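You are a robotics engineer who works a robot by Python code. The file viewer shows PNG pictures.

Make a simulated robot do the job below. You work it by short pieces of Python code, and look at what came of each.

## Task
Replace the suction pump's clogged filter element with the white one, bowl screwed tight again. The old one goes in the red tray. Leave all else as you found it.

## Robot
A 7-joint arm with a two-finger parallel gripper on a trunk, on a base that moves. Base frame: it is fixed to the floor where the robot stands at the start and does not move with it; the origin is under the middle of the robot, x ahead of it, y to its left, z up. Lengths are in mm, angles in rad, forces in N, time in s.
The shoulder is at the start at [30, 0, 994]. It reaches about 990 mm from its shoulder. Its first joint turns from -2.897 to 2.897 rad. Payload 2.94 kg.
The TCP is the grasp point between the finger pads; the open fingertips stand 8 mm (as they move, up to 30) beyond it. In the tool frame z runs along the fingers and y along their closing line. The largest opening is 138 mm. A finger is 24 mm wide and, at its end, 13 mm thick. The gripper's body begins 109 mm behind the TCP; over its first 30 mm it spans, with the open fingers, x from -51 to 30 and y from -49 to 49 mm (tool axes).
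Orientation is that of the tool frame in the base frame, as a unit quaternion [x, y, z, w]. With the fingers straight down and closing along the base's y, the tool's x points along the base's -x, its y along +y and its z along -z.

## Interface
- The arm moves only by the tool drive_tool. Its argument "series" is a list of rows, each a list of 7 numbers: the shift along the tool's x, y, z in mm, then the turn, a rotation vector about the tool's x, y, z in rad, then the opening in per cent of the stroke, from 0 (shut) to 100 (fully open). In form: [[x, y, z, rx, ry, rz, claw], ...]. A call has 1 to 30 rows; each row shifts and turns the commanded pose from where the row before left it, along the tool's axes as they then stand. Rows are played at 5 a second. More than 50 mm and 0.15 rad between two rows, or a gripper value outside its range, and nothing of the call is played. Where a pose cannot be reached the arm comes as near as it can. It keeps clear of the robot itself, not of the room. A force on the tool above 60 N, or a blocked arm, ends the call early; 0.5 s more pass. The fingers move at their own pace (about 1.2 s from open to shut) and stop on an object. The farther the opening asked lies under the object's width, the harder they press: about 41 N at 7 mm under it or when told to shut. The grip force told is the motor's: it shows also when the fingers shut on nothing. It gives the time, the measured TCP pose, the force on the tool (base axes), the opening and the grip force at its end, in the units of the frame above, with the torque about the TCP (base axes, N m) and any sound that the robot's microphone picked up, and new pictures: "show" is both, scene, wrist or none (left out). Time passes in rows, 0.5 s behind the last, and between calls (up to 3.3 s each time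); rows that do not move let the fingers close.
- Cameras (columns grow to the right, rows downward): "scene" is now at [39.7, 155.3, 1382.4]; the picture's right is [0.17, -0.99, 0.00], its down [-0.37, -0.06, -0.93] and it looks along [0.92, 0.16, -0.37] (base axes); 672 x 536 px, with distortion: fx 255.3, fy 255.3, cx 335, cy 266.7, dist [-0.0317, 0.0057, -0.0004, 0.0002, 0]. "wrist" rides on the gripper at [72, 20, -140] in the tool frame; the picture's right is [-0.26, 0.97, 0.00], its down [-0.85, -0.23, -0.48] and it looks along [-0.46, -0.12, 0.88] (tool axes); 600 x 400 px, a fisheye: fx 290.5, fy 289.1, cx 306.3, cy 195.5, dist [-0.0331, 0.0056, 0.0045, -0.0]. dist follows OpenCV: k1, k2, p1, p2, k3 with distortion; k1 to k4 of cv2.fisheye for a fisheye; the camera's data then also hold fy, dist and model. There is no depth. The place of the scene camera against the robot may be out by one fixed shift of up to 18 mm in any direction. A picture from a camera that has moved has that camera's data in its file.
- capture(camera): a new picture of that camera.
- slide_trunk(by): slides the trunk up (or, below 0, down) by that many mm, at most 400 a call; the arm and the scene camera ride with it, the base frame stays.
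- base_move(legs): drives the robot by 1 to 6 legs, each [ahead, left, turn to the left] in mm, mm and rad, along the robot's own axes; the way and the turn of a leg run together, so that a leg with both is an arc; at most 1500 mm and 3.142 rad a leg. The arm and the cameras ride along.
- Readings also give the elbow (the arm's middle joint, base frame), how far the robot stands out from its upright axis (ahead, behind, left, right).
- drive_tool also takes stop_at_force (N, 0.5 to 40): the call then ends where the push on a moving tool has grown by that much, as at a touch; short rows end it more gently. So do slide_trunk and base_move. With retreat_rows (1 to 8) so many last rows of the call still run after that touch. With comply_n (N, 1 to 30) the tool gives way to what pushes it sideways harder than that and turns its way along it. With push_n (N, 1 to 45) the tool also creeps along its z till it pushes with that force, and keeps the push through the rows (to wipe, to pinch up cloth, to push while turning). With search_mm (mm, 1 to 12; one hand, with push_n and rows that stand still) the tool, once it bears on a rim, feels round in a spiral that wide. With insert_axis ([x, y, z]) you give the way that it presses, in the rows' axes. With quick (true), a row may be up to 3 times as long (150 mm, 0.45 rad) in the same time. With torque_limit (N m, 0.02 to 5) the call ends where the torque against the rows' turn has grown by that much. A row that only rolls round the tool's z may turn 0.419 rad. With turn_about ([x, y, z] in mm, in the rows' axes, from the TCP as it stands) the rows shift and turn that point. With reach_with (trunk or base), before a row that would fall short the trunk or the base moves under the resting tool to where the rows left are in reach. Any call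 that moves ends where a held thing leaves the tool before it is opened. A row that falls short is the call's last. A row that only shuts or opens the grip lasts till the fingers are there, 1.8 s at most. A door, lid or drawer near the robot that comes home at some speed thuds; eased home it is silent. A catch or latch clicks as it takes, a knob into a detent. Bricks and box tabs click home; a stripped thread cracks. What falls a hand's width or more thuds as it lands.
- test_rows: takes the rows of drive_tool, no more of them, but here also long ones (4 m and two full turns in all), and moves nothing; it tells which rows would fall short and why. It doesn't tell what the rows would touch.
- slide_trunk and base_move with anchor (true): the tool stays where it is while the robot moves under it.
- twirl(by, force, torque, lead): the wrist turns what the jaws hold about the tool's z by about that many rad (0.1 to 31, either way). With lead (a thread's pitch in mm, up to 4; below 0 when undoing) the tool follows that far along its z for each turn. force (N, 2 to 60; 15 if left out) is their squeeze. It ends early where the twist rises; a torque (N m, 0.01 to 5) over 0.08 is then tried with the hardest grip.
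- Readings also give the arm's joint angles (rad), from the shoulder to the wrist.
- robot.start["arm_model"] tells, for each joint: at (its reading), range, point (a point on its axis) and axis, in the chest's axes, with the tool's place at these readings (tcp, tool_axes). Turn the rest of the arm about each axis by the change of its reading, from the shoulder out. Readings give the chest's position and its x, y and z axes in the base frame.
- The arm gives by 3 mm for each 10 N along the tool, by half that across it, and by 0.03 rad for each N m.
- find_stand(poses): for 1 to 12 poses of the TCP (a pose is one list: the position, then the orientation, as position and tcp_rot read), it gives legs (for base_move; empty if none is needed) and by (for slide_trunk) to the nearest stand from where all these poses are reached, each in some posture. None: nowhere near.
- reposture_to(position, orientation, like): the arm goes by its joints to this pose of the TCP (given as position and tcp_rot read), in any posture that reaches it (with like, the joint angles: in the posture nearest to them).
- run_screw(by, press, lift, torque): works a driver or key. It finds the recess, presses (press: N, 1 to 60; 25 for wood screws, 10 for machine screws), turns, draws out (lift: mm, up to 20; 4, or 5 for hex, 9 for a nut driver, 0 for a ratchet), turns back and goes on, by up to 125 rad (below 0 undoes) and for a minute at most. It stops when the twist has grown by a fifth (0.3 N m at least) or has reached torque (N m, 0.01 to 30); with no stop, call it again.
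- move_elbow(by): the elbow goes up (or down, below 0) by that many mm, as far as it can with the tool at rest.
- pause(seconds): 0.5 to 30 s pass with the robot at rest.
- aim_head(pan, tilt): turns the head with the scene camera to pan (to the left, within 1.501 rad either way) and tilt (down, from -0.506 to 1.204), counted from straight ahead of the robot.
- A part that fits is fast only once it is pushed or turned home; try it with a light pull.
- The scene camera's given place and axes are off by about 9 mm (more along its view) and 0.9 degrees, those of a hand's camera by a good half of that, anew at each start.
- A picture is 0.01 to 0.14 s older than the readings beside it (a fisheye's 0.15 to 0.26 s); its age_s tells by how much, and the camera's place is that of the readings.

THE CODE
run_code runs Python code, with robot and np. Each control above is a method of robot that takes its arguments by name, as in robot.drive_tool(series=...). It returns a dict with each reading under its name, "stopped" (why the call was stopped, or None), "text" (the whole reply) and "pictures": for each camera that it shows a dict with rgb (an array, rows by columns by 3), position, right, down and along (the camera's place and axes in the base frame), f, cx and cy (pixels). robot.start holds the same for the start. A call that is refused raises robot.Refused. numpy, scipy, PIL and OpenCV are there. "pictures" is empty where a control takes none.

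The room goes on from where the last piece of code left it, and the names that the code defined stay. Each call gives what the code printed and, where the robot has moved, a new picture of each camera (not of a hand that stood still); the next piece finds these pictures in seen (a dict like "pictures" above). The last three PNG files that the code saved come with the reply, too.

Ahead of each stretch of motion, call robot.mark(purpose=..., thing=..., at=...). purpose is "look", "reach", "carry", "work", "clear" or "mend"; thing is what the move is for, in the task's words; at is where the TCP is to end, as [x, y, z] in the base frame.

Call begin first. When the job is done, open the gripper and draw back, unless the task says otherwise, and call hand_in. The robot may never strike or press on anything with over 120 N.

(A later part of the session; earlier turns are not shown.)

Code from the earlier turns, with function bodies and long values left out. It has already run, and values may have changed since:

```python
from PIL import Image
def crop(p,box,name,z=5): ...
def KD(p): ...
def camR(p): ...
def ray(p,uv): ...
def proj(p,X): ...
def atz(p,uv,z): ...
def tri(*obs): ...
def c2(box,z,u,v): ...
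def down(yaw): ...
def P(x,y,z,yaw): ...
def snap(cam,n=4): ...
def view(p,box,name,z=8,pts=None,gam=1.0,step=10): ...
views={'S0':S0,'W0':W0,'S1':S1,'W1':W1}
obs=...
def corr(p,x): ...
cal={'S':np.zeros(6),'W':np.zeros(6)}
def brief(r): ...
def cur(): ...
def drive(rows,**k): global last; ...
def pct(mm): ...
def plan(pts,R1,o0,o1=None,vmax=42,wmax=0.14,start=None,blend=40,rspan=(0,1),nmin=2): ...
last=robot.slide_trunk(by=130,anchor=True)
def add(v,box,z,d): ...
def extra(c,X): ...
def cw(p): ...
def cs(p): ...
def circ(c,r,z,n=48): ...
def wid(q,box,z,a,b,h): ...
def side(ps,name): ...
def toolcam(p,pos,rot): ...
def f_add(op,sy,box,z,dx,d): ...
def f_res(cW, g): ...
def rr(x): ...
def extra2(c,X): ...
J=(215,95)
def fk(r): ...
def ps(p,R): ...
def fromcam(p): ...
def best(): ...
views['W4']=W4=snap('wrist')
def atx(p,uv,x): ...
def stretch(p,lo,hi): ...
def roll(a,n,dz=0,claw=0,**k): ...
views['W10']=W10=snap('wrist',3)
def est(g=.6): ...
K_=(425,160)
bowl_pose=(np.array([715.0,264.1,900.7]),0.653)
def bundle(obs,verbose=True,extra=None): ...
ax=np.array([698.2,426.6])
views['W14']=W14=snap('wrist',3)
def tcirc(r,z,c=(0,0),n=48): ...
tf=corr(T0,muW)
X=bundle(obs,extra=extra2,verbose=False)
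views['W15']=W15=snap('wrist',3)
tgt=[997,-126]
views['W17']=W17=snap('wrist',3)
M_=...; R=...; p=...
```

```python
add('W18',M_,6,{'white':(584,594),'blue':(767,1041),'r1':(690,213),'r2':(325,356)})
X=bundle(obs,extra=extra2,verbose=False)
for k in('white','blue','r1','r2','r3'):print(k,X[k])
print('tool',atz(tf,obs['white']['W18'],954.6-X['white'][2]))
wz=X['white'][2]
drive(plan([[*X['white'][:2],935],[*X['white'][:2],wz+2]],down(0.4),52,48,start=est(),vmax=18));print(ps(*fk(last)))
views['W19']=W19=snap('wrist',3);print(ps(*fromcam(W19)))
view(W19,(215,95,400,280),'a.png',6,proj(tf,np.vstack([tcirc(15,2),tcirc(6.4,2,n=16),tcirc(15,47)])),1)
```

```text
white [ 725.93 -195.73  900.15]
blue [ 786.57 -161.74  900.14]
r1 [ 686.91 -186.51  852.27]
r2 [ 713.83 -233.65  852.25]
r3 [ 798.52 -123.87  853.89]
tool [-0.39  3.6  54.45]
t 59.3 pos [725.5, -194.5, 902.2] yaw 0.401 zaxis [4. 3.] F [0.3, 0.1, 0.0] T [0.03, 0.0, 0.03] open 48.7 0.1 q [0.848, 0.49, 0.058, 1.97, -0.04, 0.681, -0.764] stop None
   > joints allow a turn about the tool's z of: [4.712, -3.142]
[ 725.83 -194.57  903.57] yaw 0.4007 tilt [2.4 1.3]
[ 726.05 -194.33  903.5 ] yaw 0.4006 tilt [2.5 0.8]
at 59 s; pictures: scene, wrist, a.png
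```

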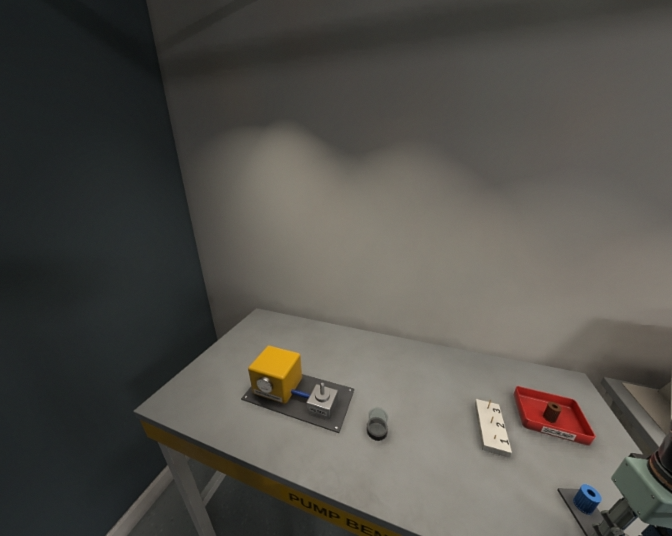

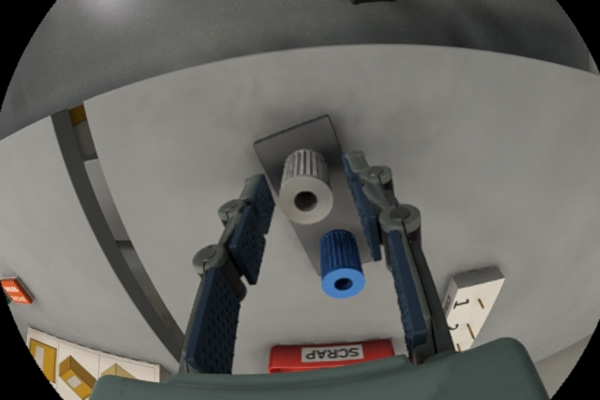

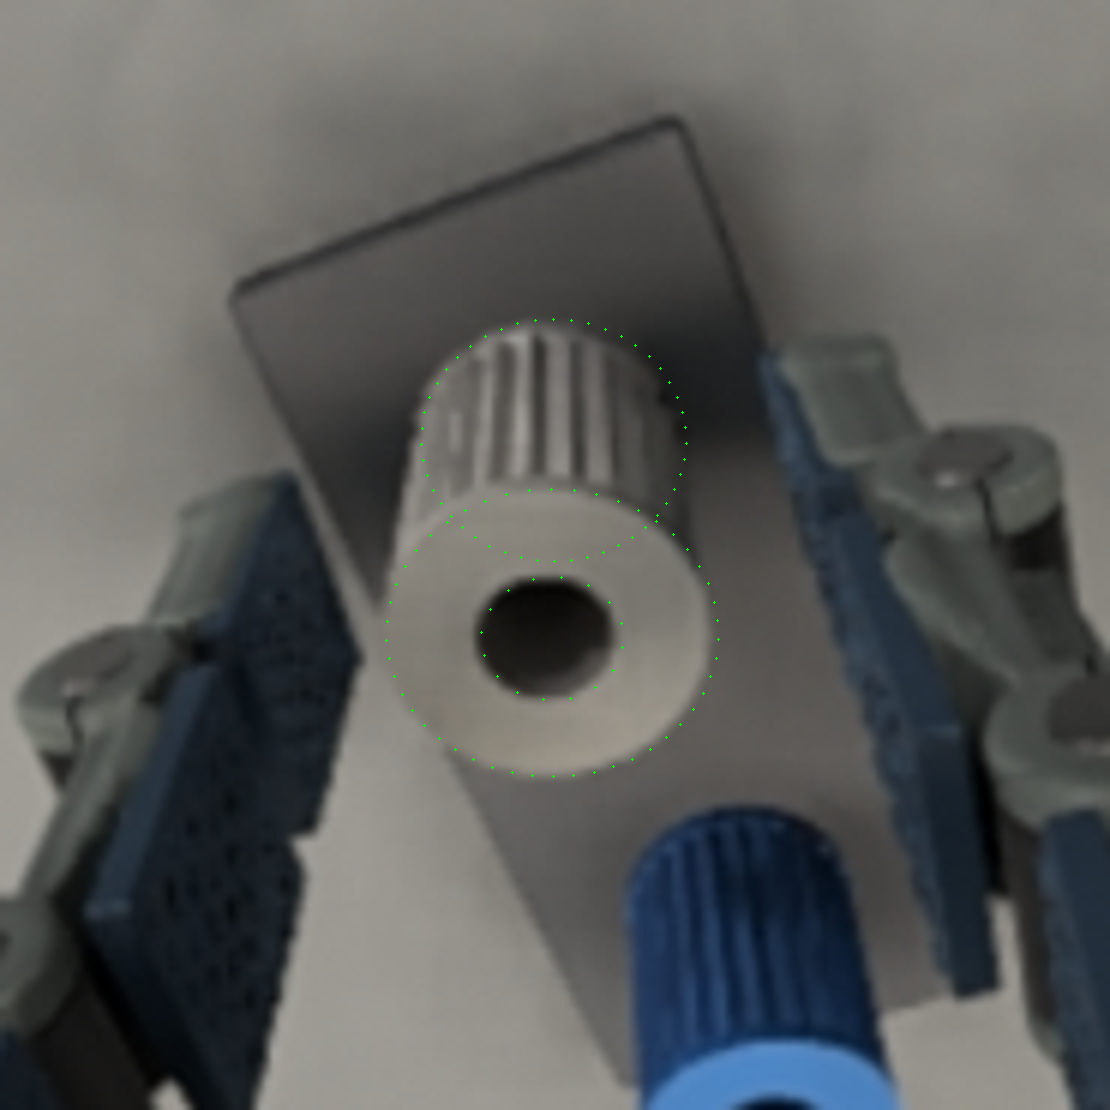

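```python
drive([[0.4,-0.6,0.6,0,0,0,pct(38)],[0]*7]);print(ps(*fk(last)))
W20=snap('wrist',3)
view(W20,(215,95,400,280),'a.png',6,proj(tf,np.vstack([tcirc(15,2),tcirc(6.4,2,n=16),tcirc(15,47)])),1)
if 26<last['opening']<34:
    robot.mark(purpose="carry",thing="white filter element",at=[*ax,998])
    drive([[0,0,-5,0,0,0,0]]*2,stop_at_force=20)
    if last['stopped'] is None:
        p,R=est();a2=np.array([697.7,426.2])
        drive(plan([[p[0],p[1],990],[a2[0]+1,a2[1]-10,1030],[*a2,998]],down(0.782),0,start=(p,R),vmax=46,blend=40,rspan=(.12,.95)));print(ps(*fk(last)))
        views['W21']=W21=snap('wrist',4);print(ps(*fromcam(W21)));view(W21,(215,65,400,250),'b.png',6,None,.8)
```

```text
t 60.4 pos [725.3, -195.5, 901.3] yaw 0.401 zaxis [4. 3.] F [-0.5, -1.2, 0.4] T [0.03, -0.01, -0.01] open 29.6 40.3 q [0.85, 0.494, 0.058, 1.969, -0.04, 0.679, -0.768] stop None
   > joints allow a turn about the tool's z of: [4.712, -3.142]
[ 725.67 -195.41  902.03] yaw 0.4027 tilt [1.5 1.9]
t 61.2 pos [725.2, -195.5, 910.9] yaw 0.401 zaxis [3. 5.] F [0.3, 0.2, -0.9] T [-0.06, -0.04, -0.03] open 29.6 40.1 q [0.85, 0.475, 0.058, 1.963, -0.038, 0.703, -0.77] stop None
   > joints allow a turn about the tool's z of: [4.712, -3.142]
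t 65.4 pos [699.7, 426.5, 999.1] yaw 0.778 zaxis [-1.  2.] F [0.7, -0.6, 0.9] T [-0.01, 0.0, 0.0] open 29.6 40.9 q [-0.216, 0.726, 0.4, 1.283, -0.279, 1.189, 0.255] stop None
   > joints allow a turn about the tool's z of: [3.316, -3.665]
[699.58 425.25 999.63] yaw 0.7765 tilt [-3.5  0.3]
[699.72 424.58 999.38] yaw 0.7786 tilt [-0.6  0.4]
at 65 s; pictures: scene, wrist, a.png, b.png
```

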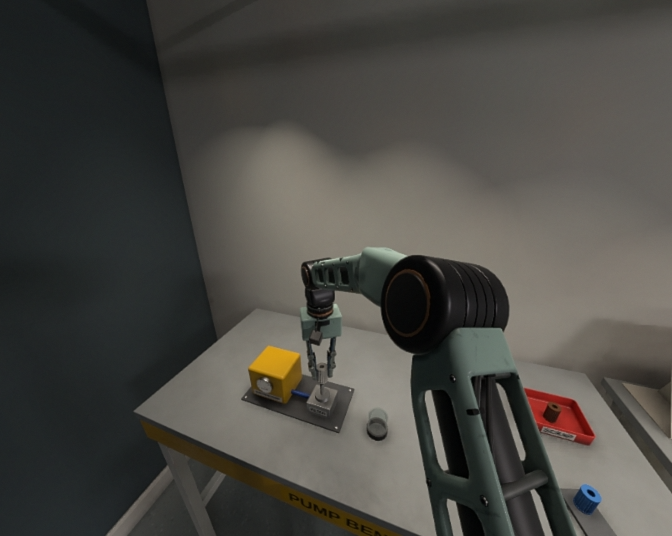

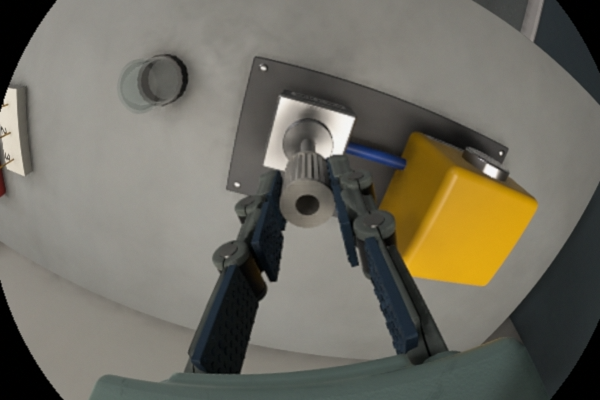

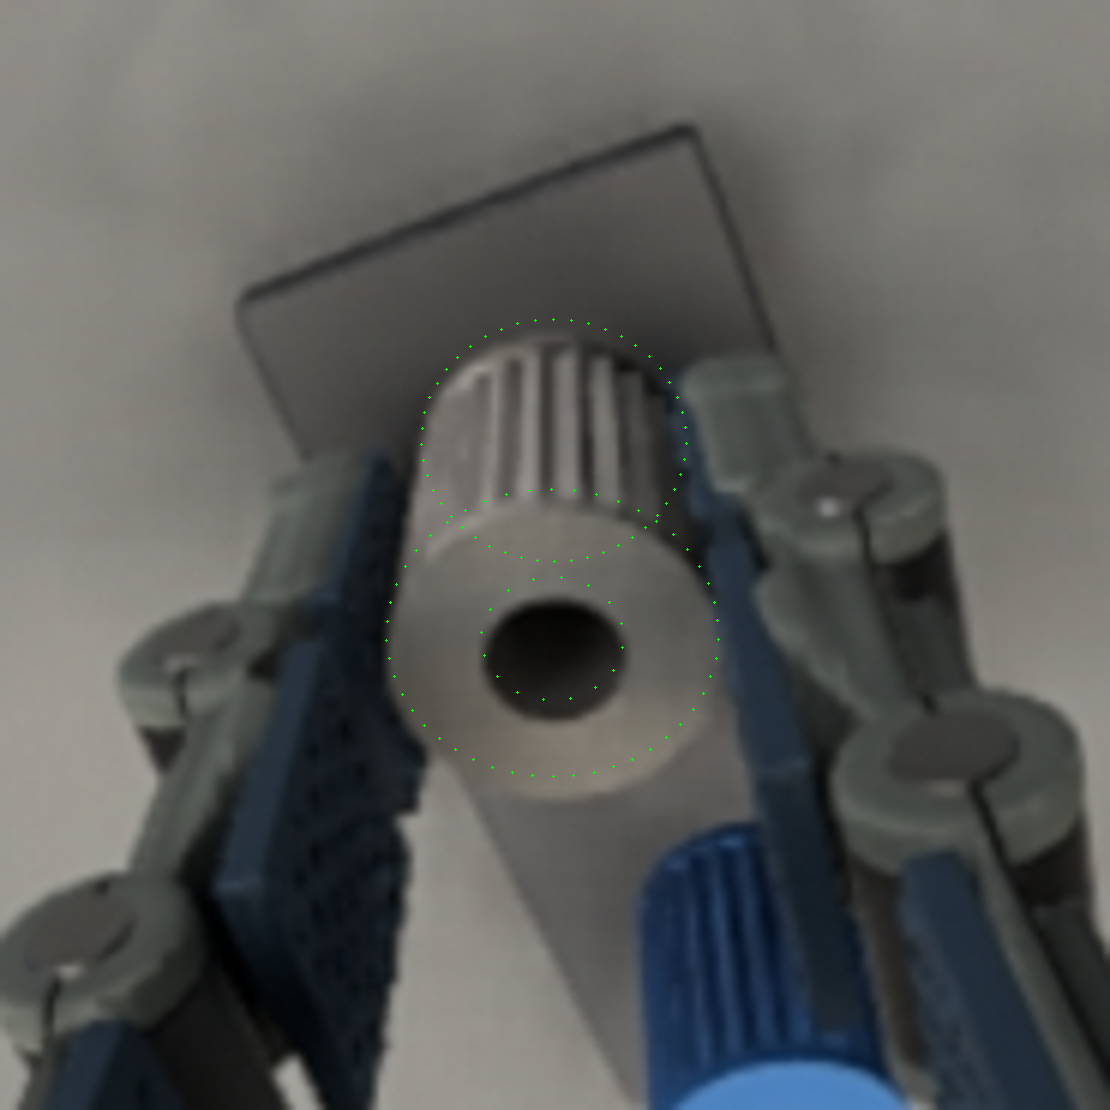

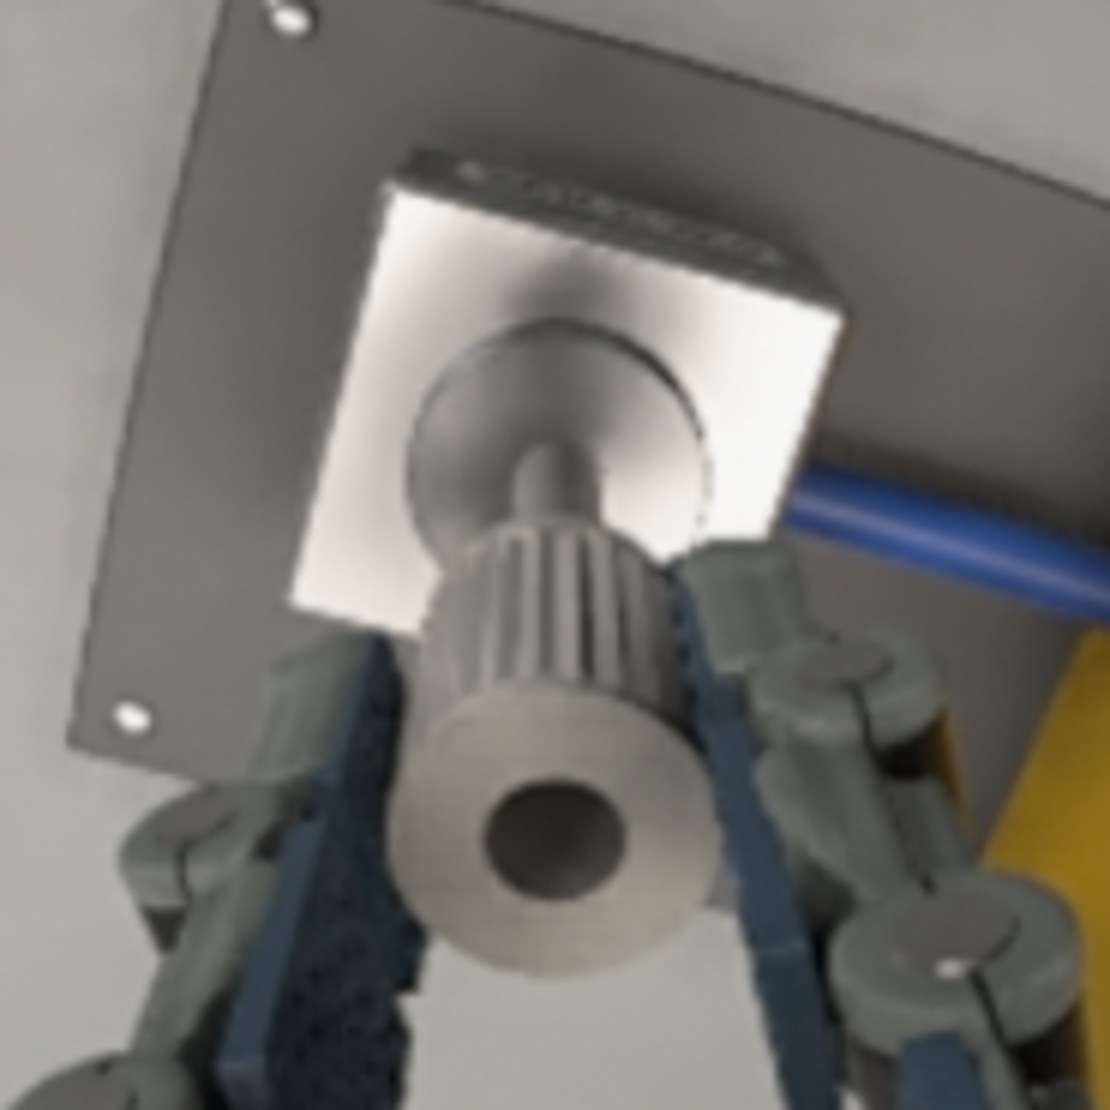

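```python
add('W15',J,6,{'old':(554,654),'b1':(353,80),'b2':(914,247),'b4':(238,586)})
add('W16',M_,6,{'b1':(393,194),'b2':(853,328),'b4':(285,616),'pc2':(65,755)})
add('W21',M_,6,{'b1':(391,183),'b2':(846,315),'b4':(288,603),'pc2':(66,748)})
X=bundle(obs,extra=extra2,verbose=False)
def intool(v,Pw):
    q=cal['v'][v];return tf['position']+camR(tf)@(camR(q).T@(np.array(Pw,float)-q['position']))
c0=X['old'][:2];print(X['old'])
for v in('W4','W6','W7','W9','W14','W15','W16','W21'):print(v,intool(v,[*c0,903]),intool(v,[*c0,939]))
print('boss W16',atz(tf,c2(M_,6,560,487),95),'W21',atz(tf,c2(M_,6,559,473),98))
print('elem old',atz(tf,c2(M_,6,555,836),2),'white',atz(tf,c2(M_,6,555,840),1.5))
```

```text
[698.68 426.11 948.05]
W4 [-1.43 -0.02 43.81] [-1.19  0.08  7.81]
W6 [-1.58 -1.1  45.82] [-1.5  -1.02  9.82]
W7 [-0.97  0.14 45.55] [-0.54  0.25  9.55]
W9 [-1.47 -0.19 49.08] [-1.39 -0.   13.08]
W14 [ 1.36 -1.11 48.59] [ 1.7  -1.13 12.59]
W15 [-1.65  0.44 46.75] [-1.27  0.43 10.76]
W16 [-1.24  0.93 93.92] [-1.21  0.89 57.92]
W21 [-0.    0.99 96.12] [ 0.19  1.05 60.12]
boss W16 [-0.08  0.82 95.  ] W21 [ 1.    0.97 98.  ]
elem old [-1.74 -0.19  2.  ] white [-1.86 -0.22  1.5 ]
at 65 s; pictures: none, as the robot has not moved
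```

```python
robot.mark(purpose="carry",thing="white filter element",at=[*ax,949])
drive([[1.0,0.5,4,0,0,0,0],[0.5,0.3,4,0,0,0,0]]+[[0,0,3,0,0,0,0]]*4+[[0,0,4.5,0,0,0,0]]*5+[[0,0,2.5,0,0,0,0]]*5,stop_at_force=6);print(ps(*fk(last)))
views['W22']=W22=snap('wrist',4);print(ps(*fromcam(W22)));view(W22,(215,95,400,280),'b.png',6,None,.8)
```

```text
t 69.4 pos [697.1, 425.7, 948.6] yaw 0.778 zaxis [-1.  2.] F [0.9, 0.9, 0.9] T [0.01, -0.03, -0.01] open 29.6 40.6 q [-0.225, 0.777, 0.379, 1.347, -0.295, 1.075, 0.271] stop stopped in row 16: the force on the tool changed by as much as was asked; the commanded pose now lies on the row's line, as far along as the tool got
   > joints allow a turn about the tool's z of: [3.491, -3.665]
   > stopped in row 16: the force on the tool changed by as much as was asked; the commanded pose now lies on the row's line, as far along as the tool got
[697.24 425.06 947.9 ] yaw 0.7772 tilt [-4.1  0.8]
[697.55 423.96 948.2 ] yaw 0.7777 tilt [-2.7 -0.7]
at 69 s; pictures: scene, wrist, b.png
```

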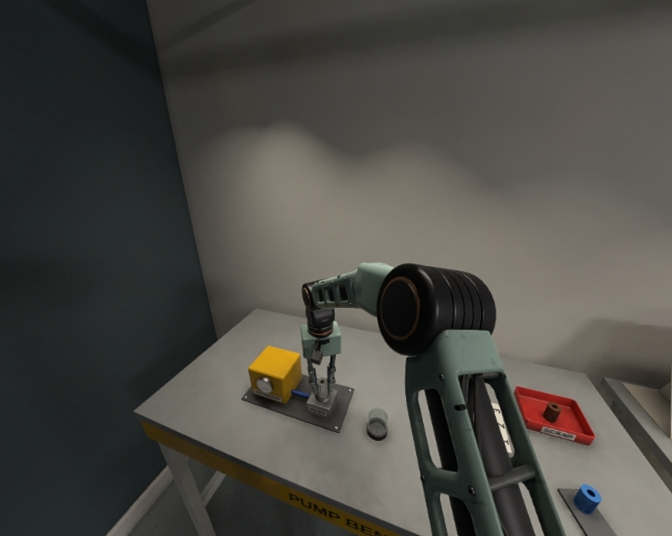

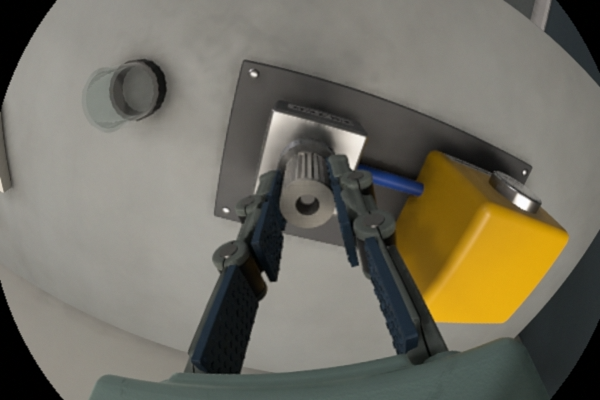

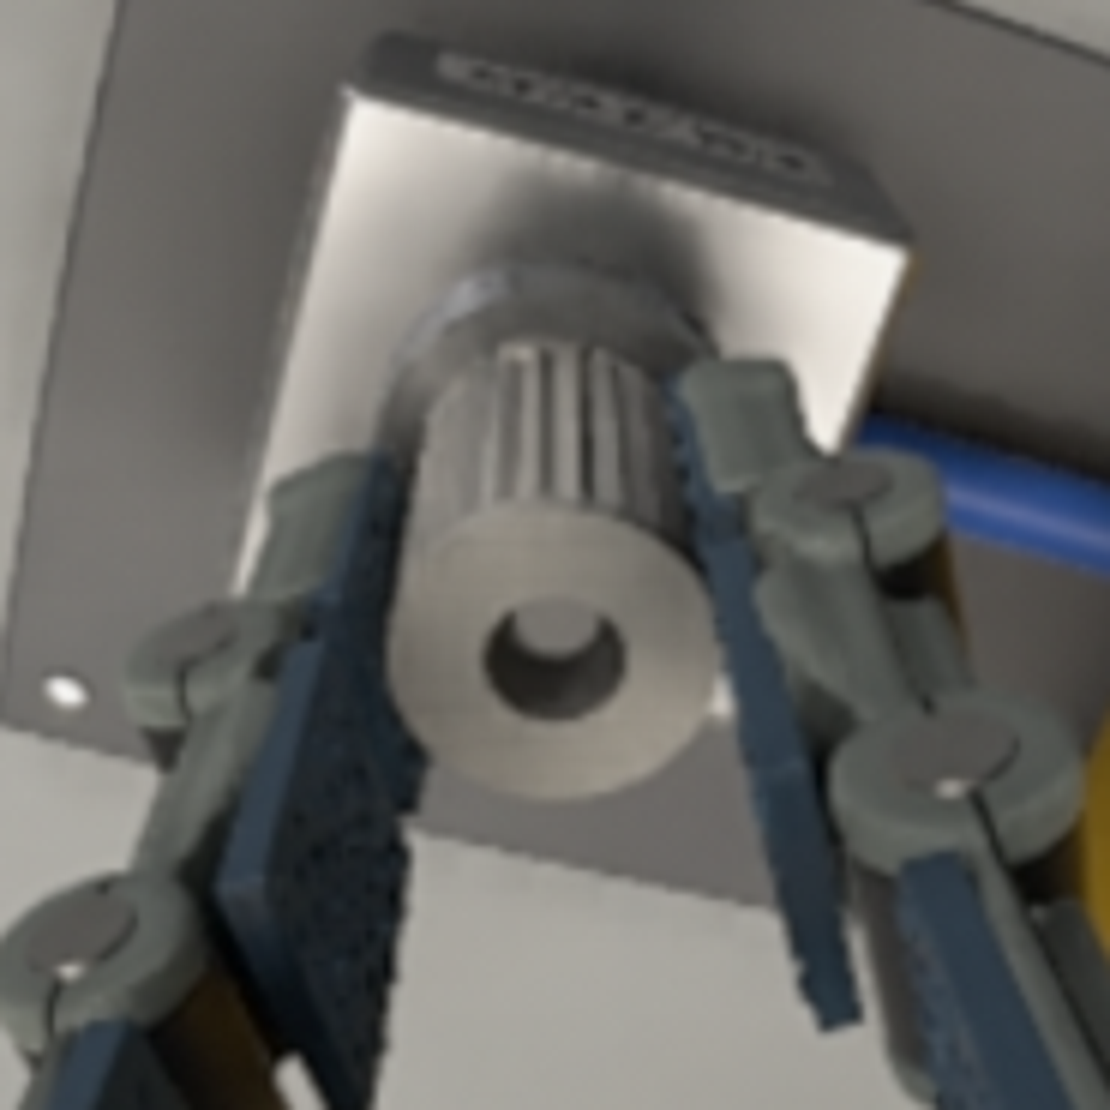

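```python
robot.mark(purpose="work",thing="white filter element",at=[*ax,948])
drive([[0,0,2.5,0,0,0,0]]*2+[[0]*7]*2);print(ps(*fk(last)))
W23=snap('wrist',3)
drive([[0,0,-3.5,0,0,0,0]]*2+[[0]*7]*2);print(ps(*fk(last)))
W24=snap('wrist',3)
def side2(ps_,box,z,name,gam=.8):
    ims=[]
    for p in ps_:
        view(p,box,'/tmp/t.bmp',z,gam=gam);ims.append(np.array(Image.open('/tmp/t.bmp')))
    Image.fromarray(np.hstack(ims)).save(name)
side2([W15,W22,W23,W24],(272,130,342,235),6,'a.png')
```

```text
t 70.2 pos [697.0, 425.7, 948.5] yaw 0.775 zaxis [-1.  2.] F [-2.6, -1.8, 11.5] T [-0.07, 0.02, -0.01] open 29.6 40.5 q [-0.229, 0.78, 0.377, 1.344, -0.297, 1.073, 0.272] stop None
   > mean force: [-1.68, -2.52, 11.88]
   > joints allow a turn about the tool's z of: [3.491, -3.665]
[695.72 425.78 948.48] yaw 0.7790 tilt [-0.4  2.3]
t 71.1 pos [696.6, 425.4, 950.9] yaw 0.780 zaxis [-2. -1.] F [0.2, 0.2, -0.4] T [-0.01, 0.01, 0.0] open 29.6 40.9 q [-0.227, 0.778, 0.377, 1.342, -0.295, 1.08, 0.269] stop None
   > mean force: [-0.1, -0.05, -0.23]
   > joints allow a turn about the tool's z of: [3.491, -3.665]
[696.99 425.03 948.68] yaw 0.7785 tilt [-3.6 -1.4]
at 71 s; pictures: scene, wrist, a.png
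```

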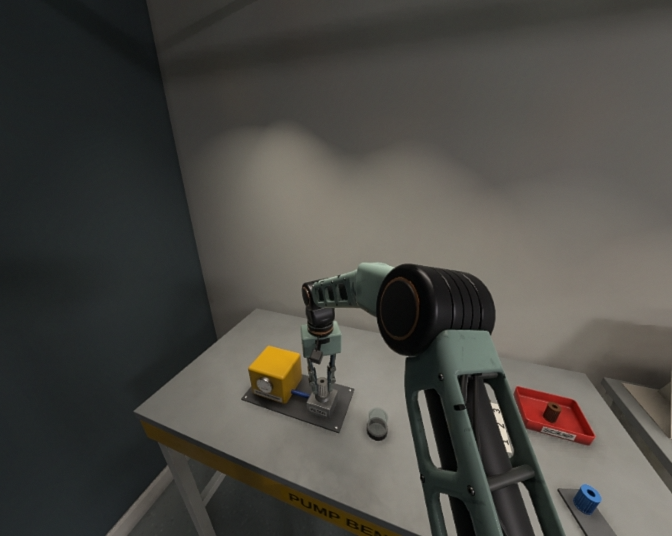

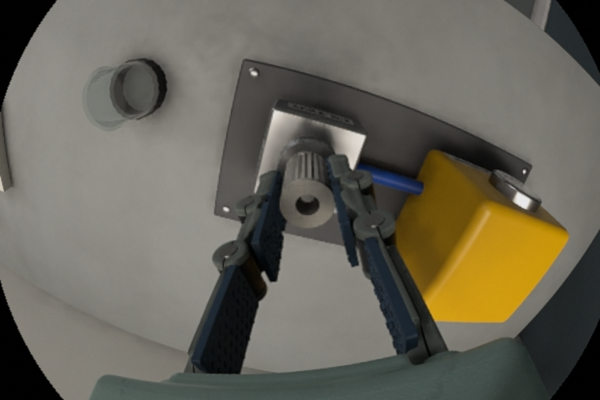

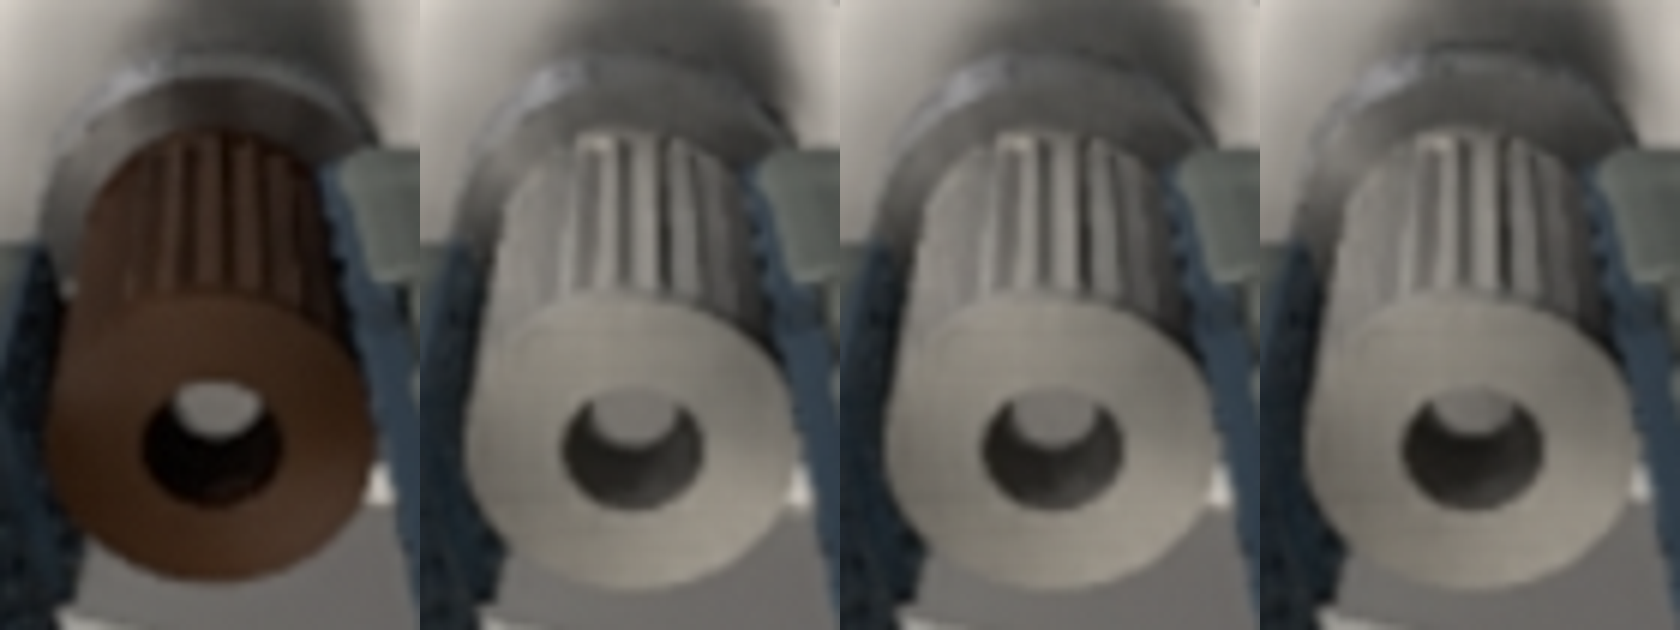

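```python
drive([[0,0,2.5,0,0,0,0]]+[[0,0,3,0,0,0,0]]*3+[[0]*7]*2);print(ps(*fk(last)))
W25=snap('wrist',3)
side2([W14,W15,W23,W25],(285,180,325,220),11,'a.png',.6)
side2([W15,W23,W25],(255,95,375,235),5,'b.png')
```

```text
t 72.4 pos [698.0, 425.6, 948.5] yaw 0.778 zaxis [3. 3.] F [-1.4, -2.9, 19.3] T [-0.1, 0.05, 0.04] open 29.6 40.6 q [-0.23, 0.782, 0.374, 1.342, -0.297, 1.073, 0.272] stop None
   > mean force: [-0.74, -2.38, 18.6]
   > joints allow a turn about the tool's z of: [3.491, -3.665]
[696.96 425.76 947.04] yaw 0.7773 tilt [0.8 1.4]
at 72 s; pictures: scene, wrist, a.png, b.png
```

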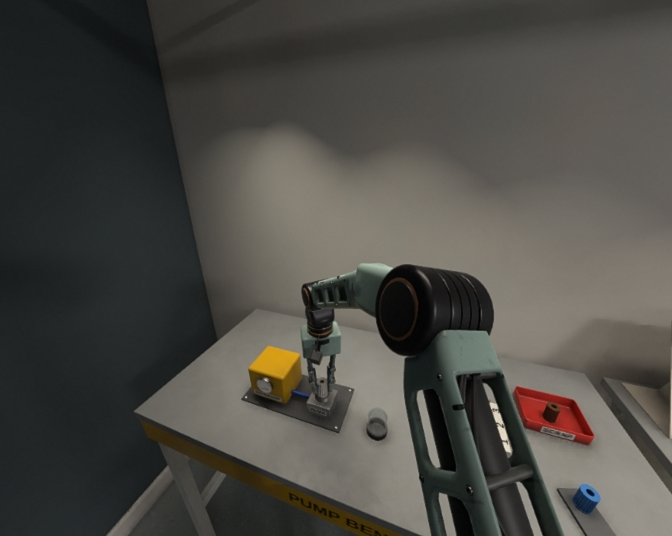

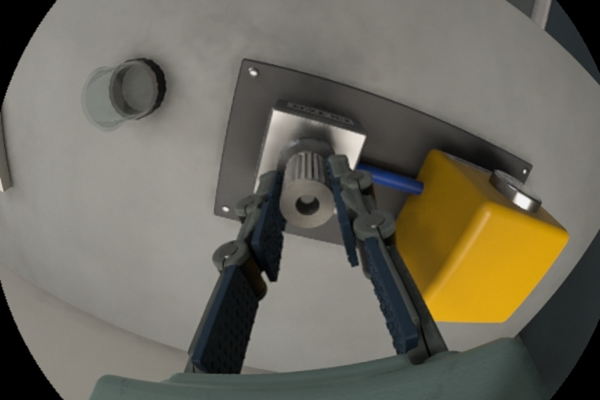

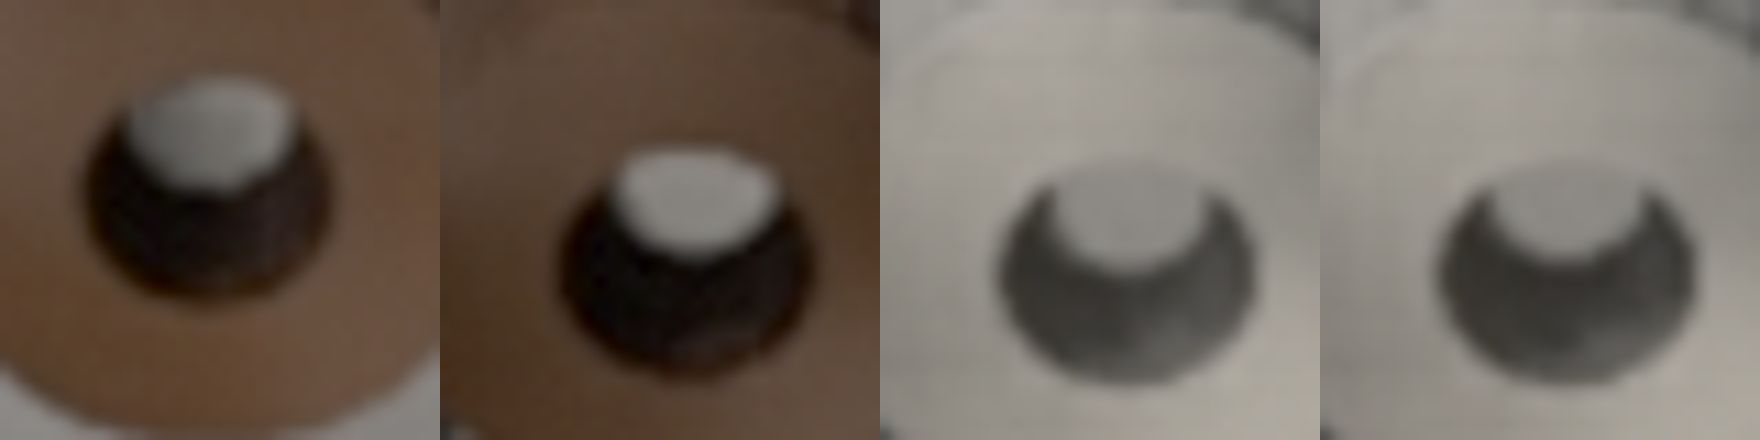

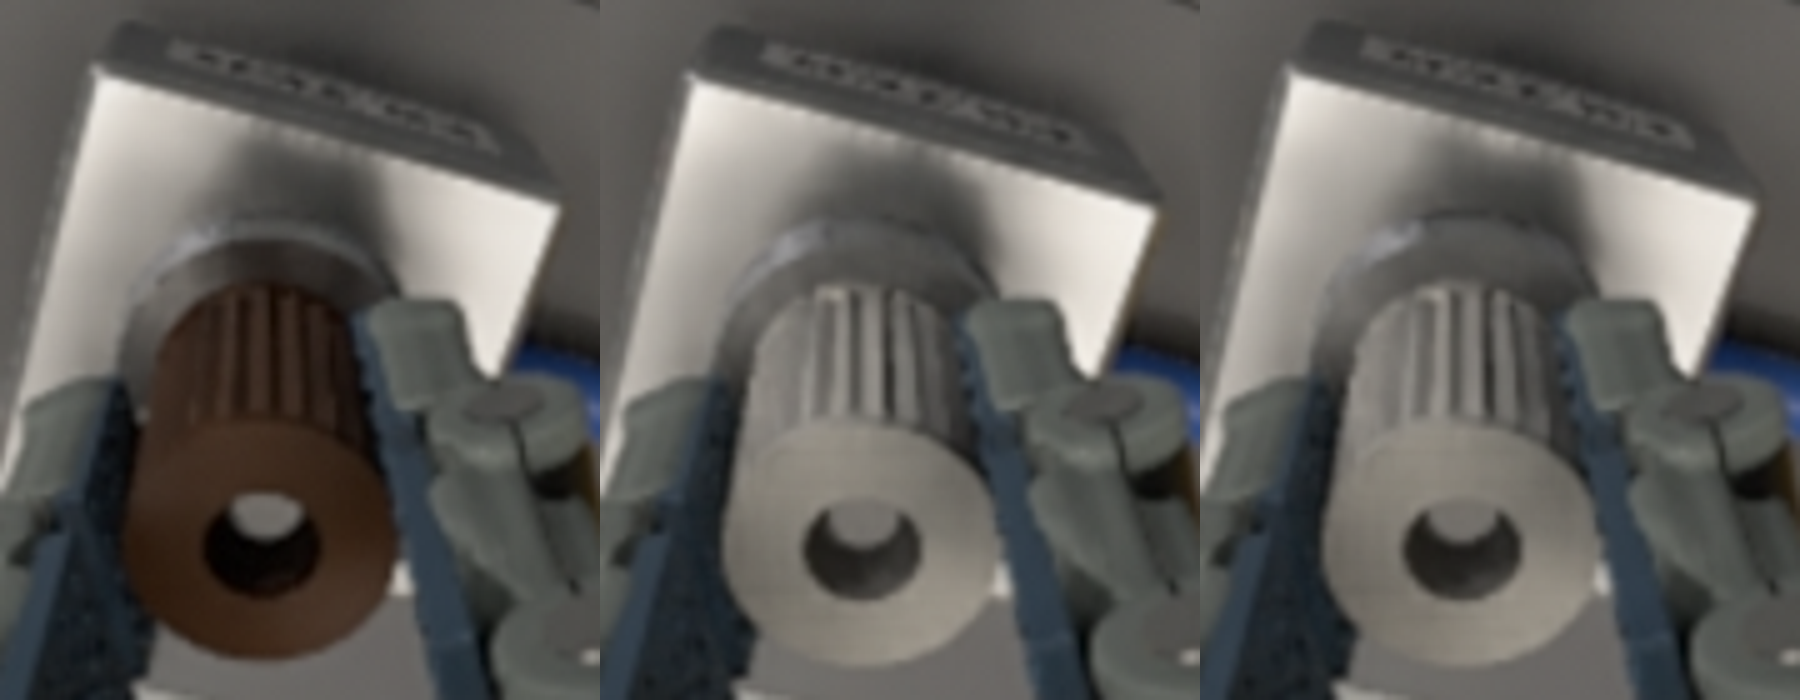

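```python
robot.mark(purpose="clear",thing="white filter element",at=[*ax,949])
drive([[0,0,-7.5,0,0,0,0],[0,0,0,0,0,0,pct(50)]])
robot.mark(purpose="reach",thing="filter bowl",at=[715,264,901])
p,R=est();bp=bowl_pose[0]
drive(plan([[p[0],p[1],1012],[bp[0],bp[1],1005],[bp[0],bp[1],901.5]],down(0.70),50,74,start=(p,R),vmax=36,blend=28,rspan=(.15,.6)));print(ps(*fk(last)))
views['W26']=W26=snap('wrist',4);print(ps(*fromcam(W26)))
view(W26,(215,95,400,280),'a.png',6,None,.8);view(W26,(425,160,585,330),'b.png',6,None,.8)
```

```text
t 73.1 pos [697.7, 425.3, 945.5] yaw 0.778 zaxis [3. 3.] F [0.0, -1.4, -0.6] T [-0.01, 0.01, 0.0] open 49.6 0.0 q [-0.23, 0.778, 0.374, 1.353, -0.297, 1.063, 0.274] stop None
   > joints allow a turn about the tool's z of: [3.491, -3.665]
t 75.9 pos [715.6, 263.2, 901.8] yaw 0.698 zaxis [-3.  1.] F [0.6, 0.4, -0.2] T [-0.03, -0.02, -0.01] open 74.6 0.1 q [0.023, 0.611, 0.307, 1.794, -0.248, 0.775, 0.112] stop None
   > joints allow a turn about the tool's z of: [3.84, -3.665]
[716.   264.08 901.97] yaw 0.7006 tilt [-1.5  0.9]
[716.93 261.42 901.1 ] yaw 0.6994 tilt [-1.8  0.6]
at 76 s; pictures: scene, wrist, a.png, b.png
```

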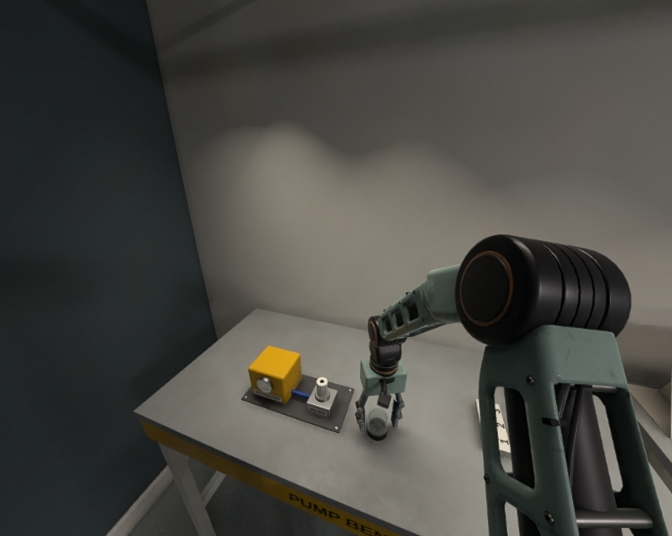

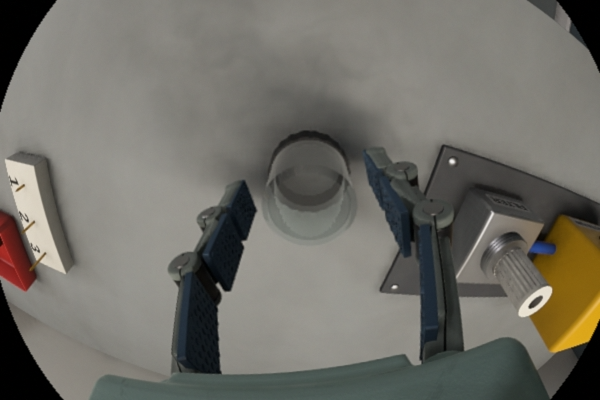

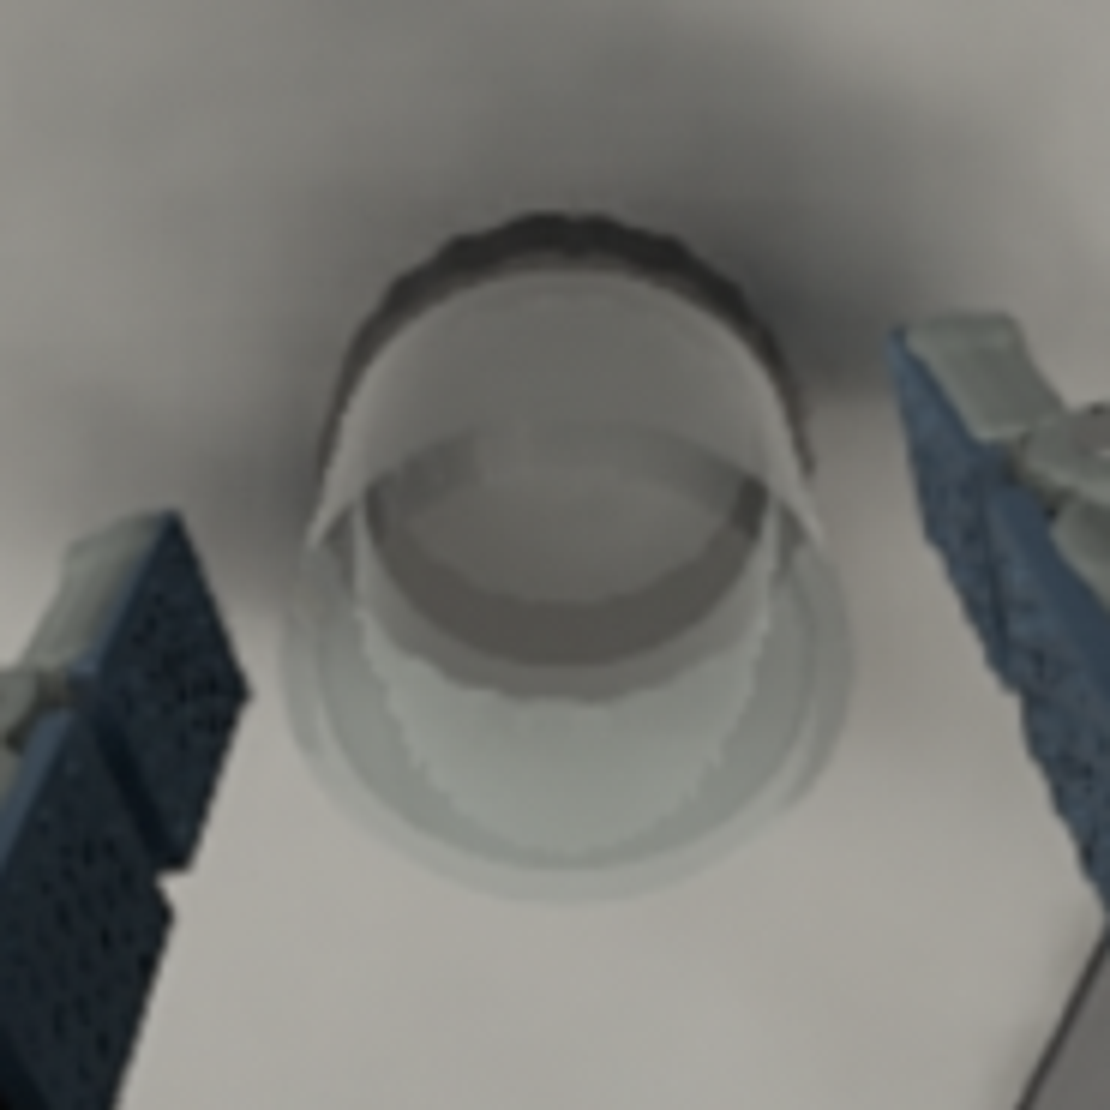

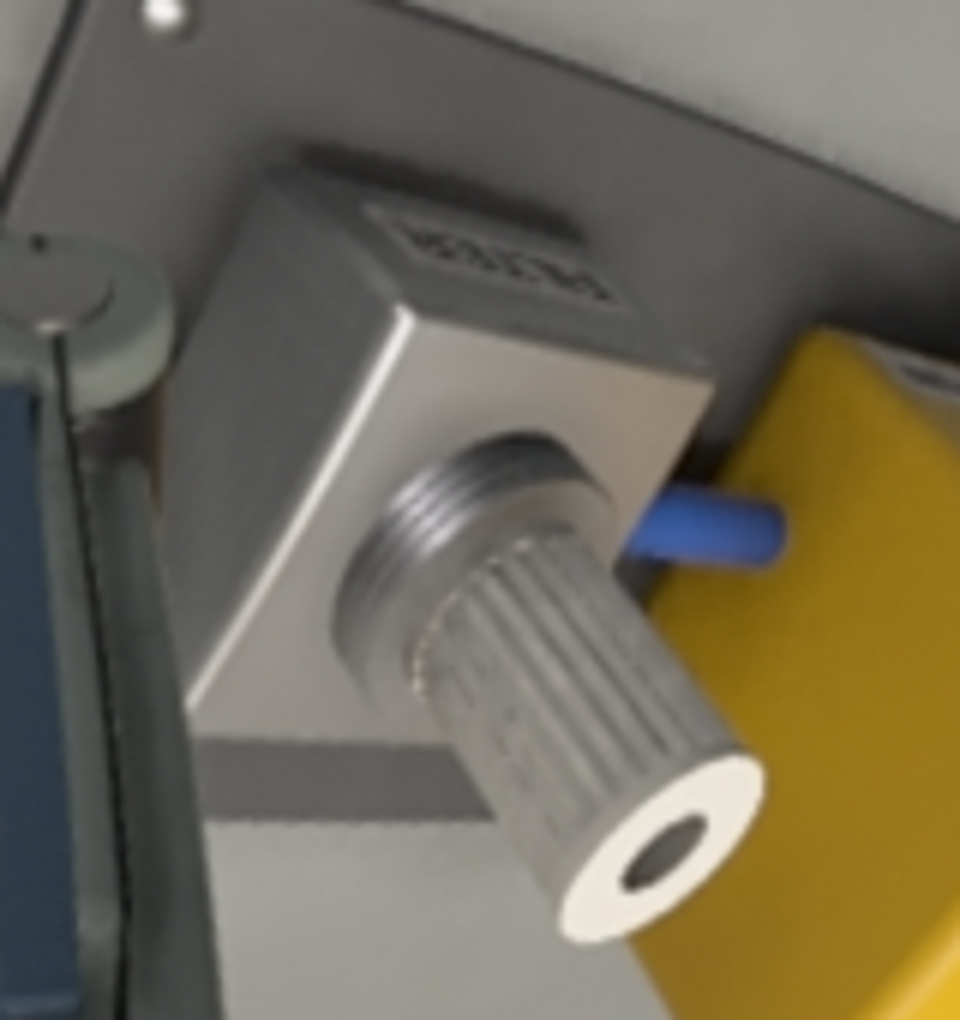

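```python
add('W26',K_,6,{'b1':(402,308),'b2':(716,383)});obs['pc1']['W26']=(442.5,145)
X=bundle(obs,extra=extra2,verbose=False);c0=X['old'][:2]
print('white top vs old top px',c2(K_,6,663,852),proj(cal['v']['W26'],X['old']))
drive([[0,1.0,0.3,0,0,0,pct(60)],[0]*7])
W27=snap('wrist',3)
if 48<last['opening']<54:
    robot.mark(purpose="carry",thing="filter bowl",at=[*ax,953])
    p,R=est();a2=np.array([697.6,426.0])
    drive(plan([[p[0],p[1],1038],[*a2,1038],[*a2,1010]],down(0.79),0,start=(p,R),vmax=34,blend=40,rspan=(.2,.8)));print(ps(*fk(last)))
    views['W28']=W28=snap('wrist',4);print(ps(*fromcam(W28)));view(W28,(215,65,400,250),'b.png',6,None,.8)
    side2([W4,W10,W27],(250,120,365,255),5,'a.png')
```

```text
white top vs old top px (535.0, 301.5) [[535.51 301.6 ]]
t 77.1 pos [715.0, 265.0, 901.3] yaw 0.698 zaxis [-3.  1.] F [0.4, -0.1, 0.6] T [0.0, 0.06, 0.0] open 50.6 40.1 q [0.021, 0.611, 0.307, 1.796, -0.248, 0.775, 0.113] stop None
   > joints allow a turn about the tool's z of: [3.84, -3.665]
t 80.0 pos [698.3, 424.9, 1009.8] yaw 0.793 zaxis [-4. -2.] F [-0.2, 0.3, -1.8] T [0.0, -0.02, 0.0] open 50.6 40.4 q [-0.225, 0.712, 0.386, 1.276, -0.265, 1.204, 0.232] stop None
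   > joints allow a turn about the tool's z of: [3.316, -3.665]
[ 698.75  425.57 1009.84] yaw 0.7911 tilt [-1.6  0.3]
[ 698.74  425.38 1010.86] yaw 0.7918 tilt [0.2 1.4]
at 80 s; pictures: scene, wrist, b.png, a.png
```

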